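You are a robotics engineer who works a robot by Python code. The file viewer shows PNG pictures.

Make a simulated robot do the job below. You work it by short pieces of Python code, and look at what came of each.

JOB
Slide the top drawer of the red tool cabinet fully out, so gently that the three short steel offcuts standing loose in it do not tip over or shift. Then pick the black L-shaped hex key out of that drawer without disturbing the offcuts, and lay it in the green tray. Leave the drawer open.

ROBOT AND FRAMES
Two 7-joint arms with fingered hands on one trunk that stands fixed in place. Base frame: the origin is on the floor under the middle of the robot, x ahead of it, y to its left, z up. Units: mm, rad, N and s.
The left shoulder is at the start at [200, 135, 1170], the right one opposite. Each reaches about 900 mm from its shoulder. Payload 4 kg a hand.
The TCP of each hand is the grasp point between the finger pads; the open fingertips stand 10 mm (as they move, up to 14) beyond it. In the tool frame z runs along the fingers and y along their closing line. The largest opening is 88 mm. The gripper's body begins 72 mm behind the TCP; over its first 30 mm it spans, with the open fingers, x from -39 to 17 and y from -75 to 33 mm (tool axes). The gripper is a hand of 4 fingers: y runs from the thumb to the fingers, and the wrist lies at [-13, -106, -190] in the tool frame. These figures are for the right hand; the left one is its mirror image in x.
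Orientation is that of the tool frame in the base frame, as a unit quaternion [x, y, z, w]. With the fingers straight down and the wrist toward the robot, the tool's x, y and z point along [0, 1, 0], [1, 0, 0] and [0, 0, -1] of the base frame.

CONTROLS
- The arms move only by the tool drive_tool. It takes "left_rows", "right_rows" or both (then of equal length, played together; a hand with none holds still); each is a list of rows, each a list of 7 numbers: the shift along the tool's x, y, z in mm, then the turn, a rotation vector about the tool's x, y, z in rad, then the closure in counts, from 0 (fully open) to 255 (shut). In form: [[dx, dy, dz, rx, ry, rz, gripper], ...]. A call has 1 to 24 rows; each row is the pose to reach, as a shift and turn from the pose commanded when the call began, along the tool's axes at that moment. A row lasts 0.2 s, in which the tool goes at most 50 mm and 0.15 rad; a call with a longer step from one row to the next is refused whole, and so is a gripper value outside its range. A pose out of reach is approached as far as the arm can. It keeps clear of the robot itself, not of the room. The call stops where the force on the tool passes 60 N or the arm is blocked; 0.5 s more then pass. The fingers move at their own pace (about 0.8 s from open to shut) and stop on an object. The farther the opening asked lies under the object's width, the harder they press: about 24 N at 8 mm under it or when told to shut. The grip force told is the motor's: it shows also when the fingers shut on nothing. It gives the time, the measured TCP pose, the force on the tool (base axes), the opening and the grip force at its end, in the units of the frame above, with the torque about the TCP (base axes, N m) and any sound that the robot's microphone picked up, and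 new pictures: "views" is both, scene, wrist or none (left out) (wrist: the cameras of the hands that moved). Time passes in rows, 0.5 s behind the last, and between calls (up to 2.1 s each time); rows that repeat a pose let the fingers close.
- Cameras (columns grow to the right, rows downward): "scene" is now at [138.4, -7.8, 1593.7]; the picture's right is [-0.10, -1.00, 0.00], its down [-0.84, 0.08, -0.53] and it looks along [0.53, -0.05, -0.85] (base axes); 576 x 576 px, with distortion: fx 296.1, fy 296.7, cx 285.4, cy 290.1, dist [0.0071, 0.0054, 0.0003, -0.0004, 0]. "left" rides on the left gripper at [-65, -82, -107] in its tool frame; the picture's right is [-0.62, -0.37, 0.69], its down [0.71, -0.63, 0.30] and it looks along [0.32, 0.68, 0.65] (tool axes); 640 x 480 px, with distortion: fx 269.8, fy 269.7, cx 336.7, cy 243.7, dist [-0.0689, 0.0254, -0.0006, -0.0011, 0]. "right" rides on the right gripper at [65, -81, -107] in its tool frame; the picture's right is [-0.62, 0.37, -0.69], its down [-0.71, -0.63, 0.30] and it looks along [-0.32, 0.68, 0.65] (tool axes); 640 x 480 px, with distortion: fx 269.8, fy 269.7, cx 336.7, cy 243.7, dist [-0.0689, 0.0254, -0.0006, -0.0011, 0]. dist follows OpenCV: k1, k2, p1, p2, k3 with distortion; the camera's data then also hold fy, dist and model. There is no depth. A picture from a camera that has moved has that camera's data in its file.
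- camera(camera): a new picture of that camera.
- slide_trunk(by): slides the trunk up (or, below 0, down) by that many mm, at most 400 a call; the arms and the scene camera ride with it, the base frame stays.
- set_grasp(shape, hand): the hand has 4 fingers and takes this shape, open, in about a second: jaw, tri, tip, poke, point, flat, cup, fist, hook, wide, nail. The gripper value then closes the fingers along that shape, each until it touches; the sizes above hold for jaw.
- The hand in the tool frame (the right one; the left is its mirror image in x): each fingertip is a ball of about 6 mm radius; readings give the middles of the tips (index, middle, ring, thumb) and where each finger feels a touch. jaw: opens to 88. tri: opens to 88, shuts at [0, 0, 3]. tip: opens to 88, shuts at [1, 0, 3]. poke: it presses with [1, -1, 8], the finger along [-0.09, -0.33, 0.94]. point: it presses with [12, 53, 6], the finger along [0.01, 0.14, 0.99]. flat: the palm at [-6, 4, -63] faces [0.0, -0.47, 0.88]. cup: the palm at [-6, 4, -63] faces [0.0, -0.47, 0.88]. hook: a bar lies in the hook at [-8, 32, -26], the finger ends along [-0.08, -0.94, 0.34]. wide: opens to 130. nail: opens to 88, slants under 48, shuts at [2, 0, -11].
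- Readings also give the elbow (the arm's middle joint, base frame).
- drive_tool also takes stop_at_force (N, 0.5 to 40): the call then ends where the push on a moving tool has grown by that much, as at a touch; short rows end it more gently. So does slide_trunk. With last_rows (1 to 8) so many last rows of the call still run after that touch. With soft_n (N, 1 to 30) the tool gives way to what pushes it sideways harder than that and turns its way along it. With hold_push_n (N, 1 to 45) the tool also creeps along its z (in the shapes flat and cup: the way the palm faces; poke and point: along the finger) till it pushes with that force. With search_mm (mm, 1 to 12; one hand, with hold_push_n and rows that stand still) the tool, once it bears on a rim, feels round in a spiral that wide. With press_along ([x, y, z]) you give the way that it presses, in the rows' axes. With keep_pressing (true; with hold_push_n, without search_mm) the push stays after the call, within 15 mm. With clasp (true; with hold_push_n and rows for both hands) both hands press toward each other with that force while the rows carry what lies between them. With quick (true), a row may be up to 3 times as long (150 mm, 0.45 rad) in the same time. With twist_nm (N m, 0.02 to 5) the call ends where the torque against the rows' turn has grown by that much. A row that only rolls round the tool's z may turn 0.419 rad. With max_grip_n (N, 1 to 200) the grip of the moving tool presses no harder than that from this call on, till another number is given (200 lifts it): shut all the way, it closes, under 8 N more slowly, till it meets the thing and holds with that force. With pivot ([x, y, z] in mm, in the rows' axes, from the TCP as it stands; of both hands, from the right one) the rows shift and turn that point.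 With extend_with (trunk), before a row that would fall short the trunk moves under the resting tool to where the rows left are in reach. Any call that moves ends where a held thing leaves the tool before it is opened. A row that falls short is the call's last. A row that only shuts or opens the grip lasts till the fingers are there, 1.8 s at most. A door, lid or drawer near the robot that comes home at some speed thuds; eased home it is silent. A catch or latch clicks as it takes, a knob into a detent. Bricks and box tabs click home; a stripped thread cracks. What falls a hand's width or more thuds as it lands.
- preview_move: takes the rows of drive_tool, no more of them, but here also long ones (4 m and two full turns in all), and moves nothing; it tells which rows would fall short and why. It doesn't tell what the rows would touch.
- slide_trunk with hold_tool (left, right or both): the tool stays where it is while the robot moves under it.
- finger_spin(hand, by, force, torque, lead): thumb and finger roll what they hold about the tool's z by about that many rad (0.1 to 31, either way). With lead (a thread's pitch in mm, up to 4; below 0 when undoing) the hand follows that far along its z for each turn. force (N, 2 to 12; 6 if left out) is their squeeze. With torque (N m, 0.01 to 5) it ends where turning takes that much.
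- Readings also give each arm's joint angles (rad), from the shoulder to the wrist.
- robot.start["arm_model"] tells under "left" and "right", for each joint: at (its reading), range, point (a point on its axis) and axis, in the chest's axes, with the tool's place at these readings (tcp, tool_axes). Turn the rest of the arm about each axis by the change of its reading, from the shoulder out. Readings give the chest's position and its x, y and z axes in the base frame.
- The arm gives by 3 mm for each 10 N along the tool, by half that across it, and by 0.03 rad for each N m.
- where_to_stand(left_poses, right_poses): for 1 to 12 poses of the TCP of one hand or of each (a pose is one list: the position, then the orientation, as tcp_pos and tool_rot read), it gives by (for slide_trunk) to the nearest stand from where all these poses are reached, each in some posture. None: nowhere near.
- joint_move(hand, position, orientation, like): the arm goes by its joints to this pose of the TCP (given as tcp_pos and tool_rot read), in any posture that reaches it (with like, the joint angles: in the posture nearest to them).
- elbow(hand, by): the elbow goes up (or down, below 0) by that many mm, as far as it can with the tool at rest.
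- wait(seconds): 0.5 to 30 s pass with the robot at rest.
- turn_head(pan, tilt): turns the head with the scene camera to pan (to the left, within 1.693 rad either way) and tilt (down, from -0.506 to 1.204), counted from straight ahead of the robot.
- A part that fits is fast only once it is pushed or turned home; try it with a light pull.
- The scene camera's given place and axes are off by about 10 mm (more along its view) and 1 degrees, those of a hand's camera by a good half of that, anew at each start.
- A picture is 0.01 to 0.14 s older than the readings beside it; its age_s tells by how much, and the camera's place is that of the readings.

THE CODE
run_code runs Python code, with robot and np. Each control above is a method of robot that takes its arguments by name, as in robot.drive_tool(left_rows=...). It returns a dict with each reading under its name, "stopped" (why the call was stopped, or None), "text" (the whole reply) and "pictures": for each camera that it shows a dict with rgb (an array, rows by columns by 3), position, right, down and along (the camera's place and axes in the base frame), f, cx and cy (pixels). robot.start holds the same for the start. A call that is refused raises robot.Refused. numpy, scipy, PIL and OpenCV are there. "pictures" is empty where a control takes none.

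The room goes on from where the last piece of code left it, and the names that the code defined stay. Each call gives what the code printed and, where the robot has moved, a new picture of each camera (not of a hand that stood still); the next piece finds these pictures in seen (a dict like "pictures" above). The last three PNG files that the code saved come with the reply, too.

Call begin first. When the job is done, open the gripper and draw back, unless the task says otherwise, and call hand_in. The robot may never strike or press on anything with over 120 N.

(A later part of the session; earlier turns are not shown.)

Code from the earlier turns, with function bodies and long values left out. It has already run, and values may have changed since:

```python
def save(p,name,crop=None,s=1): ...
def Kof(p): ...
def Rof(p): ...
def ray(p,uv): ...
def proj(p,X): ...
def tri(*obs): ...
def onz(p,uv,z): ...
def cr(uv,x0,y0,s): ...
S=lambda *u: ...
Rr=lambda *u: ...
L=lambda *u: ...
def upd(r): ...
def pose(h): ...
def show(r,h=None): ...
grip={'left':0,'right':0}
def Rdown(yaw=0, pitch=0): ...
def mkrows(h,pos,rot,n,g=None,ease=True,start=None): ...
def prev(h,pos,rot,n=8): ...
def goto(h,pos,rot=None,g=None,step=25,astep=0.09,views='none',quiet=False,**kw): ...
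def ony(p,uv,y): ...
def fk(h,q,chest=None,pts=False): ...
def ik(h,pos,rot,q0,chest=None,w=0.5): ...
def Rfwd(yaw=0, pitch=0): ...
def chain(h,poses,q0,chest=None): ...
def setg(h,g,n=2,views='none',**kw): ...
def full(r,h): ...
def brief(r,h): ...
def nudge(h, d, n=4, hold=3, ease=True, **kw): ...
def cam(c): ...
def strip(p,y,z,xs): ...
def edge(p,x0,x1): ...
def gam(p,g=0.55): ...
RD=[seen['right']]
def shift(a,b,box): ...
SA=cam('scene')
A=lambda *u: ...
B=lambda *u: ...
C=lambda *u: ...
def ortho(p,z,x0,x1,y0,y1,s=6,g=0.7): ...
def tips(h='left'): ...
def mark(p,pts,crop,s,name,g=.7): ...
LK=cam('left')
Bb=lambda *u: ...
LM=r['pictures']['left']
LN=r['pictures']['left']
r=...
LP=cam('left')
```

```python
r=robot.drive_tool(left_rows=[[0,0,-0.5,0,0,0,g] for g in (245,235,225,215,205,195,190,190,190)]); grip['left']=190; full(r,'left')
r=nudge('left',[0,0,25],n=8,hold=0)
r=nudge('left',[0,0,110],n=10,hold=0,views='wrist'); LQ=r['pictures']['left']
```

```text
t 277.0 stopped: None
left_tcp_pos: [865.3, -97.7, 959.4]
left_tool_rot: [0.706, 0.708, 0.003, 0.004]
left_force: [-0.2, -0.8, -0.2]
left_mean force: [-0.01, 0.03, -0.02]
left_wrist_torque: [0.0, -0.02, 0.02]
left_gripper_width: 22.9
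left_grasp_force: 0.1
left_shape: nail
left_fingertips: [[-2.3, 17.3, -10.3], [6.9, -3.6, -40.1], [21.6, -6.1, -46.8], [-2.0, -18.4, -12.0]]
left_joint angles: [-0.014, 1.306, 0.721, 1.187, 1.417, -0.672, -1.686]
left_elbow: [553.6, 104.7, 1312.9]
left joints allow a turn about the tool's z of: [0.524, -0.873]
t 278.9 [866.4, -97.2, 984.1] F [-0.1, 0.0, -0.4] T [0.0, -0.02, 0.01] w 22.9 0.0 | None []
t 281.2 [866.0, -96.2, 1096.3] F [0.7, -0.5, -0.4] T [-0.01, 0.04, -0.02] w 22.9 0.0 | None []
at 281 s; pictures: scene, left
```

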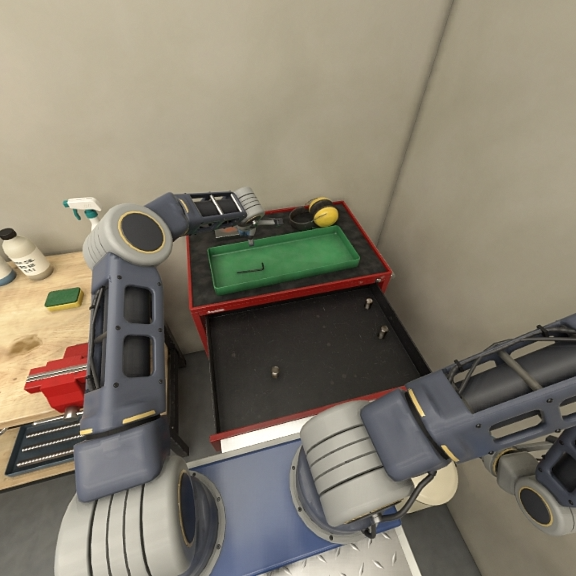

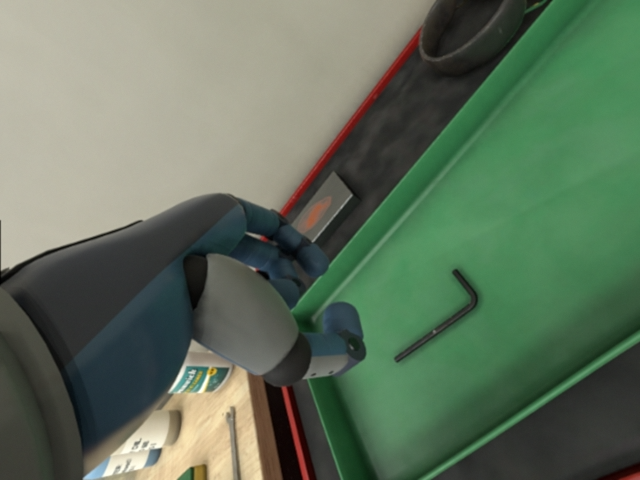

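```python
r=goto('left',[660,120,1160],Rdown(-30),step=20)
r=setg('left',0,n=5); r=setg('right',0,n=5)
r=robot.wait(seconds=3); upd(r); print(r['text'])
SE=cam('scene')
print('drawer front',shift(SA,SE,(205,425,260,455)),'cabinet',shift(SA,SE,(330,225,395,285)))
for nm,b in [('o1',(262,360,290,386)),('o2',(370,320,396,346)),('o3',(357,292,381,316))]: print(nm,shift(SA,SE,b))
save(np.hstack([gam(p,.75)[190:465,180:455] for p in (SA,SE)]),'a.png',s=3)
save(np.hstack([gam(p,.6)[200:440,110:420] for p in (RD[0],RD[-1])]),'b.png',s=2.5)
```

```text
t 284.8 stopped None
  left tcp_pos=[661.3, 120.2, 1160.6] tool_rot=[0.866, 0.501, 0.002, -0.004] force=[0.2, -1.0, -0.1] wrist_torque=[0.04, 0.02, -0.01] gripper_width=23.1 grasp_force=0.1
  q [1.115, 0.747, 1.321, 2.147, 1.916, -0.386, -2.684] elbow [342.2, 345.8, 1506.5]
time_s: 299.9
left_tcp_pos: [661.4, 120.1, 1160.4]
left_tool_rot: [0.866, 0.501, 0.001, -0.004]
left_force: [0.8, 0.4, -0.3]
left_mean force: [-0.01, 0.08, -0.09]
left_wrist_torque: [-0.02, -0.02, -0.02]
left_gripper_width: 81.2
left_grasp_force: 0.0
left_shape: nail
left_fingertips: [[0.2, 48.2, 1.6], [6.9, -3.6, -40.1], [21.6, -6.1, -46.8], [-0.3, -49.8, 0.7]]
left_joint angles: [1.115, 0.747, 1.321, 2.145, 1.916, -0.386, -2.684]
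left_elbow: [342.2, 345.8, 1506.5]
right_tcp_pos: [283.5, -452.0, 1028.5]
right_tool_rot: [-0.498, 0.503, -0.498, 0.501]
right_force: [-0.7, -0.4, -0.4]
right_mean force: [-0.19, 0.07, 0.07]
right_wrist_torque: [-0.02, 0.01, 0.01]
right_gripper_width: 82.7
right_grasp_force: 0.0
right_shape: jaw
right_fingertips: [[4.3, 49.1, 1.2], [-9.8, 48.5, 3.0], [-22.3, 50.0, 0.9], [0.0, -50.3, 1.9]]
right_joint angles: [1.513, 0.92, -0.433, 2.321, -1.737, -1.25, 3.021]
right_elbow: [201.1, -439.9, 1438.5]
trunk travel left (down, up): [-702.0, 68.0]
chest position: [201.6, -0.3, 1245.7]
chest axes: [[1.0, 0.0, -0.0011], [0.0, 1.0, 0.0002], [0.0011, -0.0002, 1.0]]
head pan, tilt: [-0.251, 0.852]
drawer front (array([-0.26, -0.4 ], dtype=float32), 0.994) cabinet (array([ 0.29, -0.63], dtype=float32), 0.988)
o1 (array([ 0.02, -0.69], dtype=float32), 0.986)
o2 (array([ 0.39, -0.73], dtype=float32), 0.985)
o3 (array([ 0.25, -0.67], dtype=float32), 0.995)
at 300 s; pictures: scene, right, left, a.png, b.png
```

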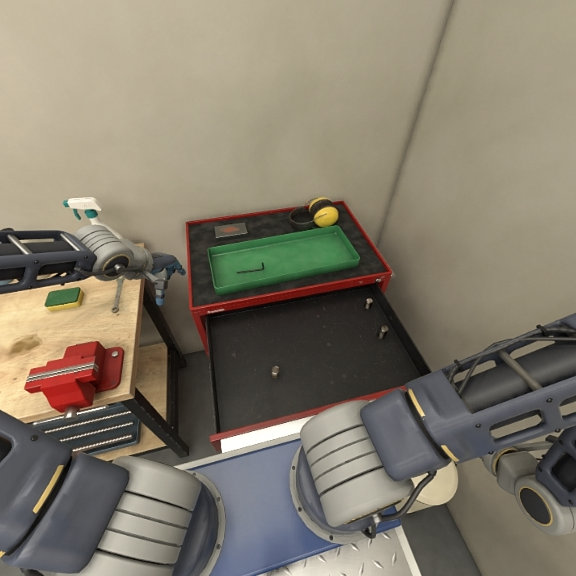

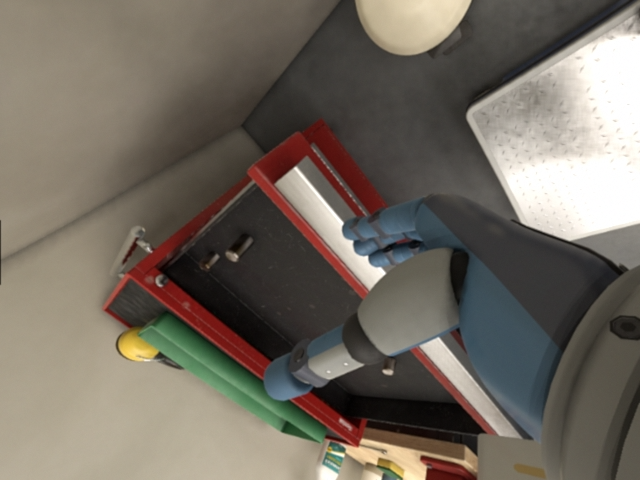

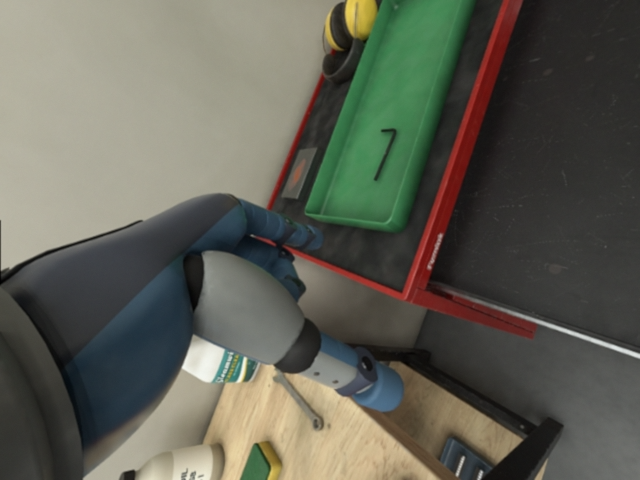

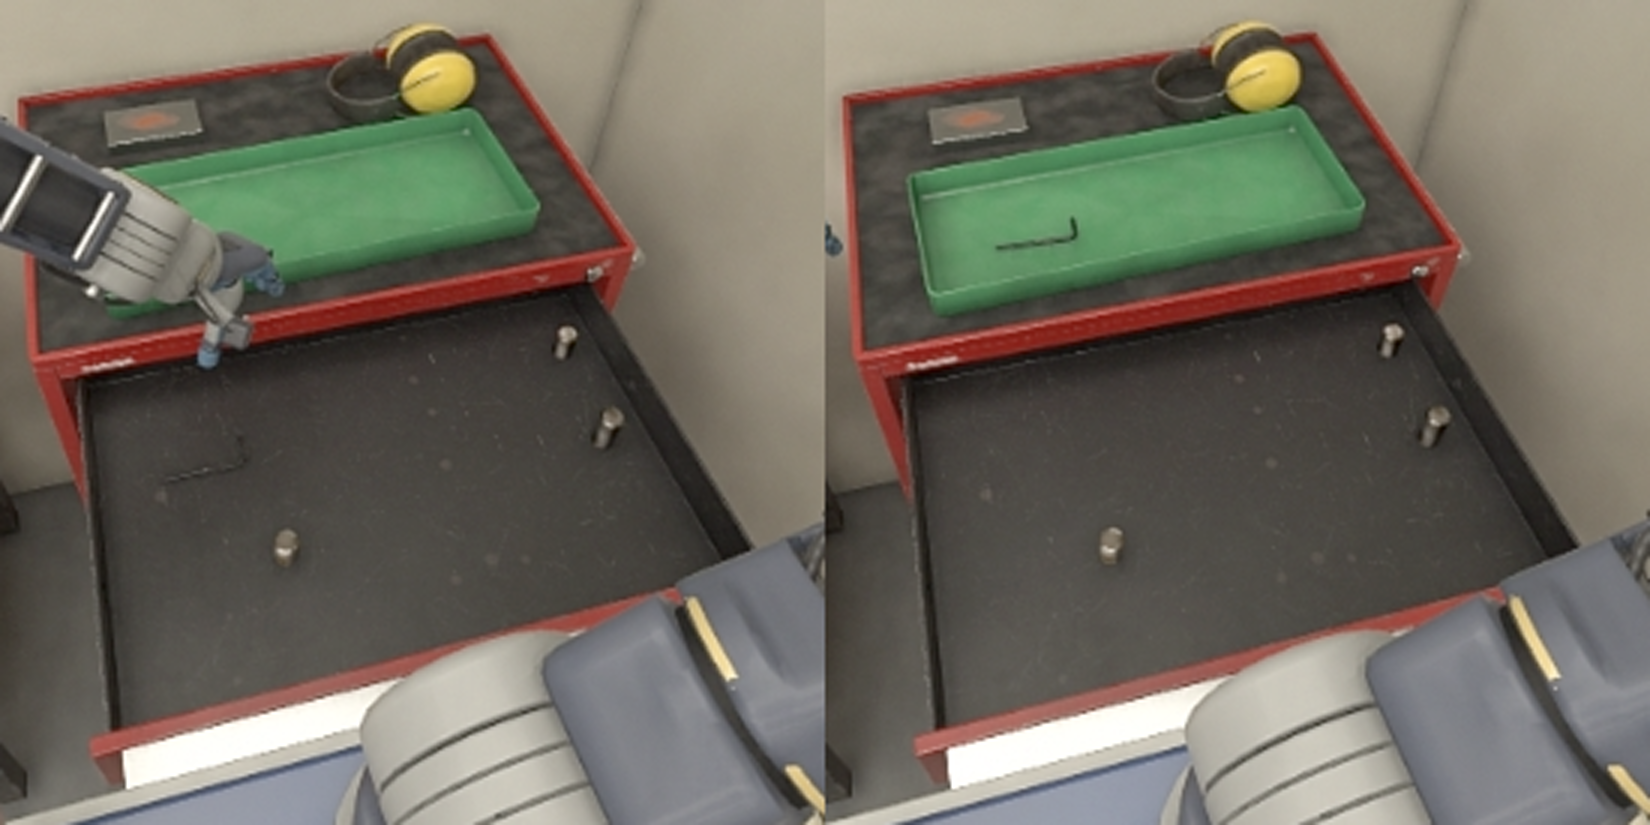

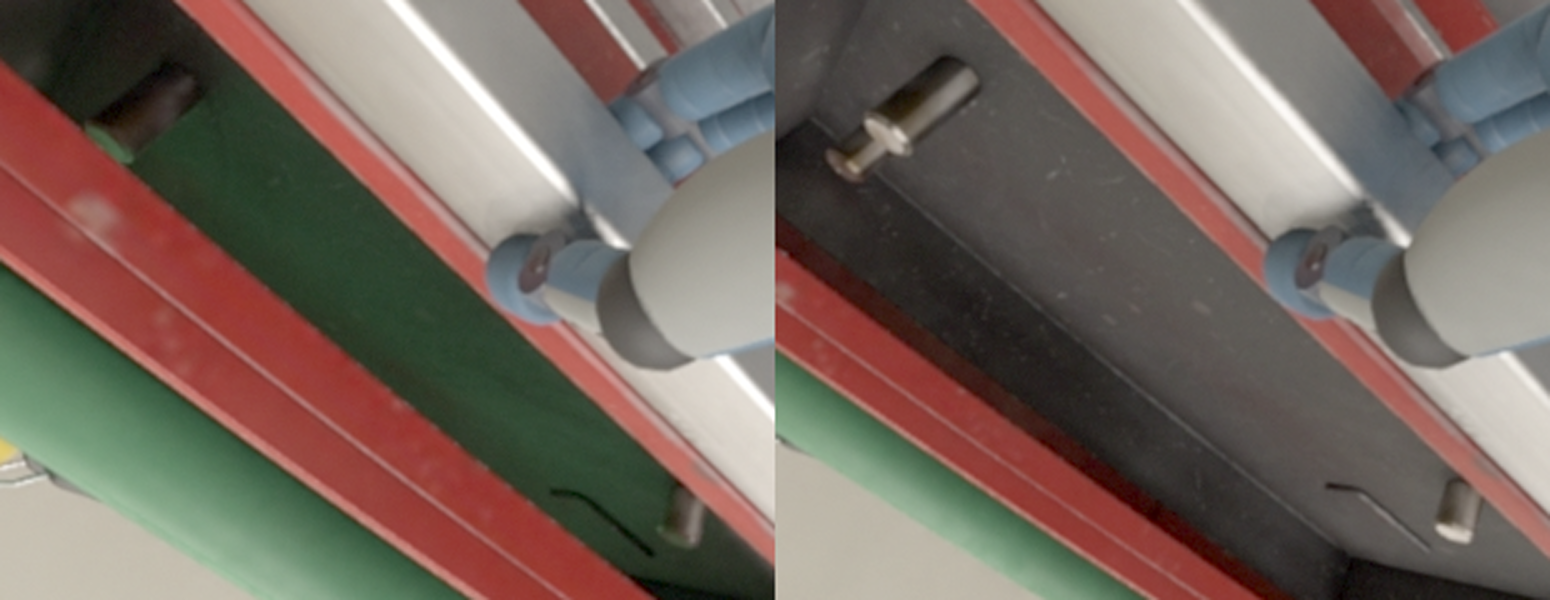

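```python
r=robot.slide_trunk(by=60); show(r)
```

```text
t 303.3 stopped None
  left tcp_pos=[659.6, 120.2, 1219.1] tool_rot=[0.866, 0.501, 0.001, -0.004] force=[0.1, 0.5, 0.1] wrist_torque=[0.03, -0.02, -0.01] gripper_width=81.2 grasp_force=0.1
  right tcp_pos=[284.1, -452.9, 1088.0] tool_rot=[-0.498, 0.503, -0.498, 0.501] force=[0.0, 0.8, 1.1] wrist_torque=[0.02, 0.02, -0.04] gripper_width=82.7 grasp_force=0.1
at 303 s; pictures: scene, right, left
```

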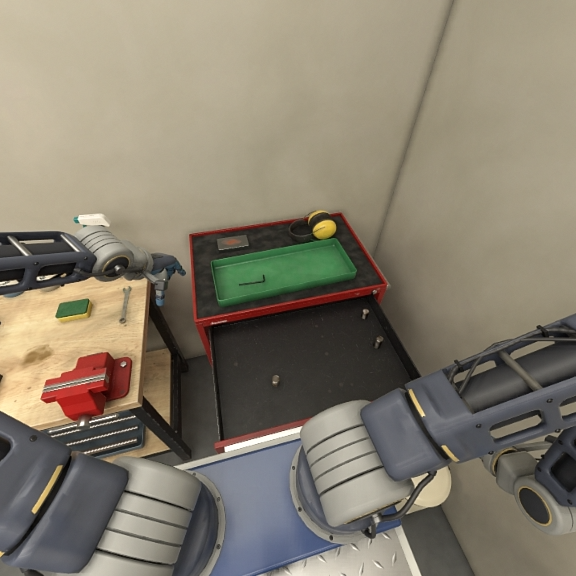

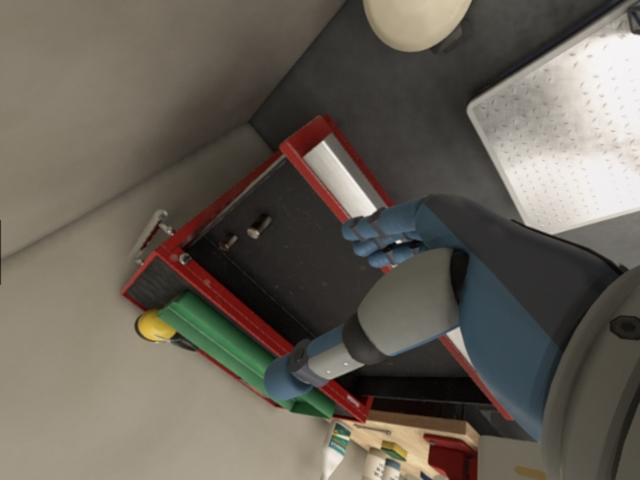

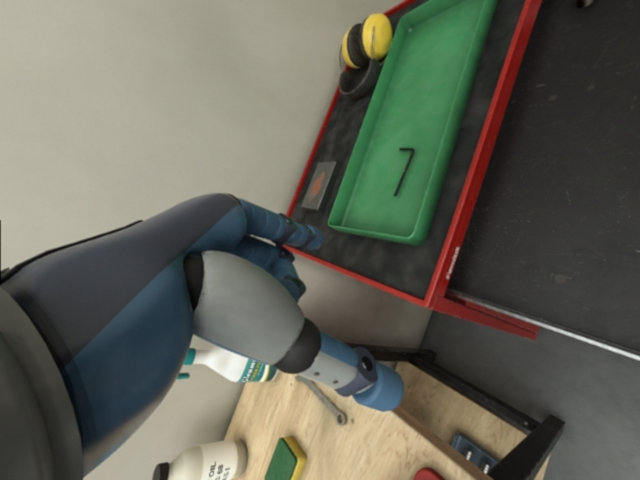

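Request:
hand_in()

```text
Handed in.
```

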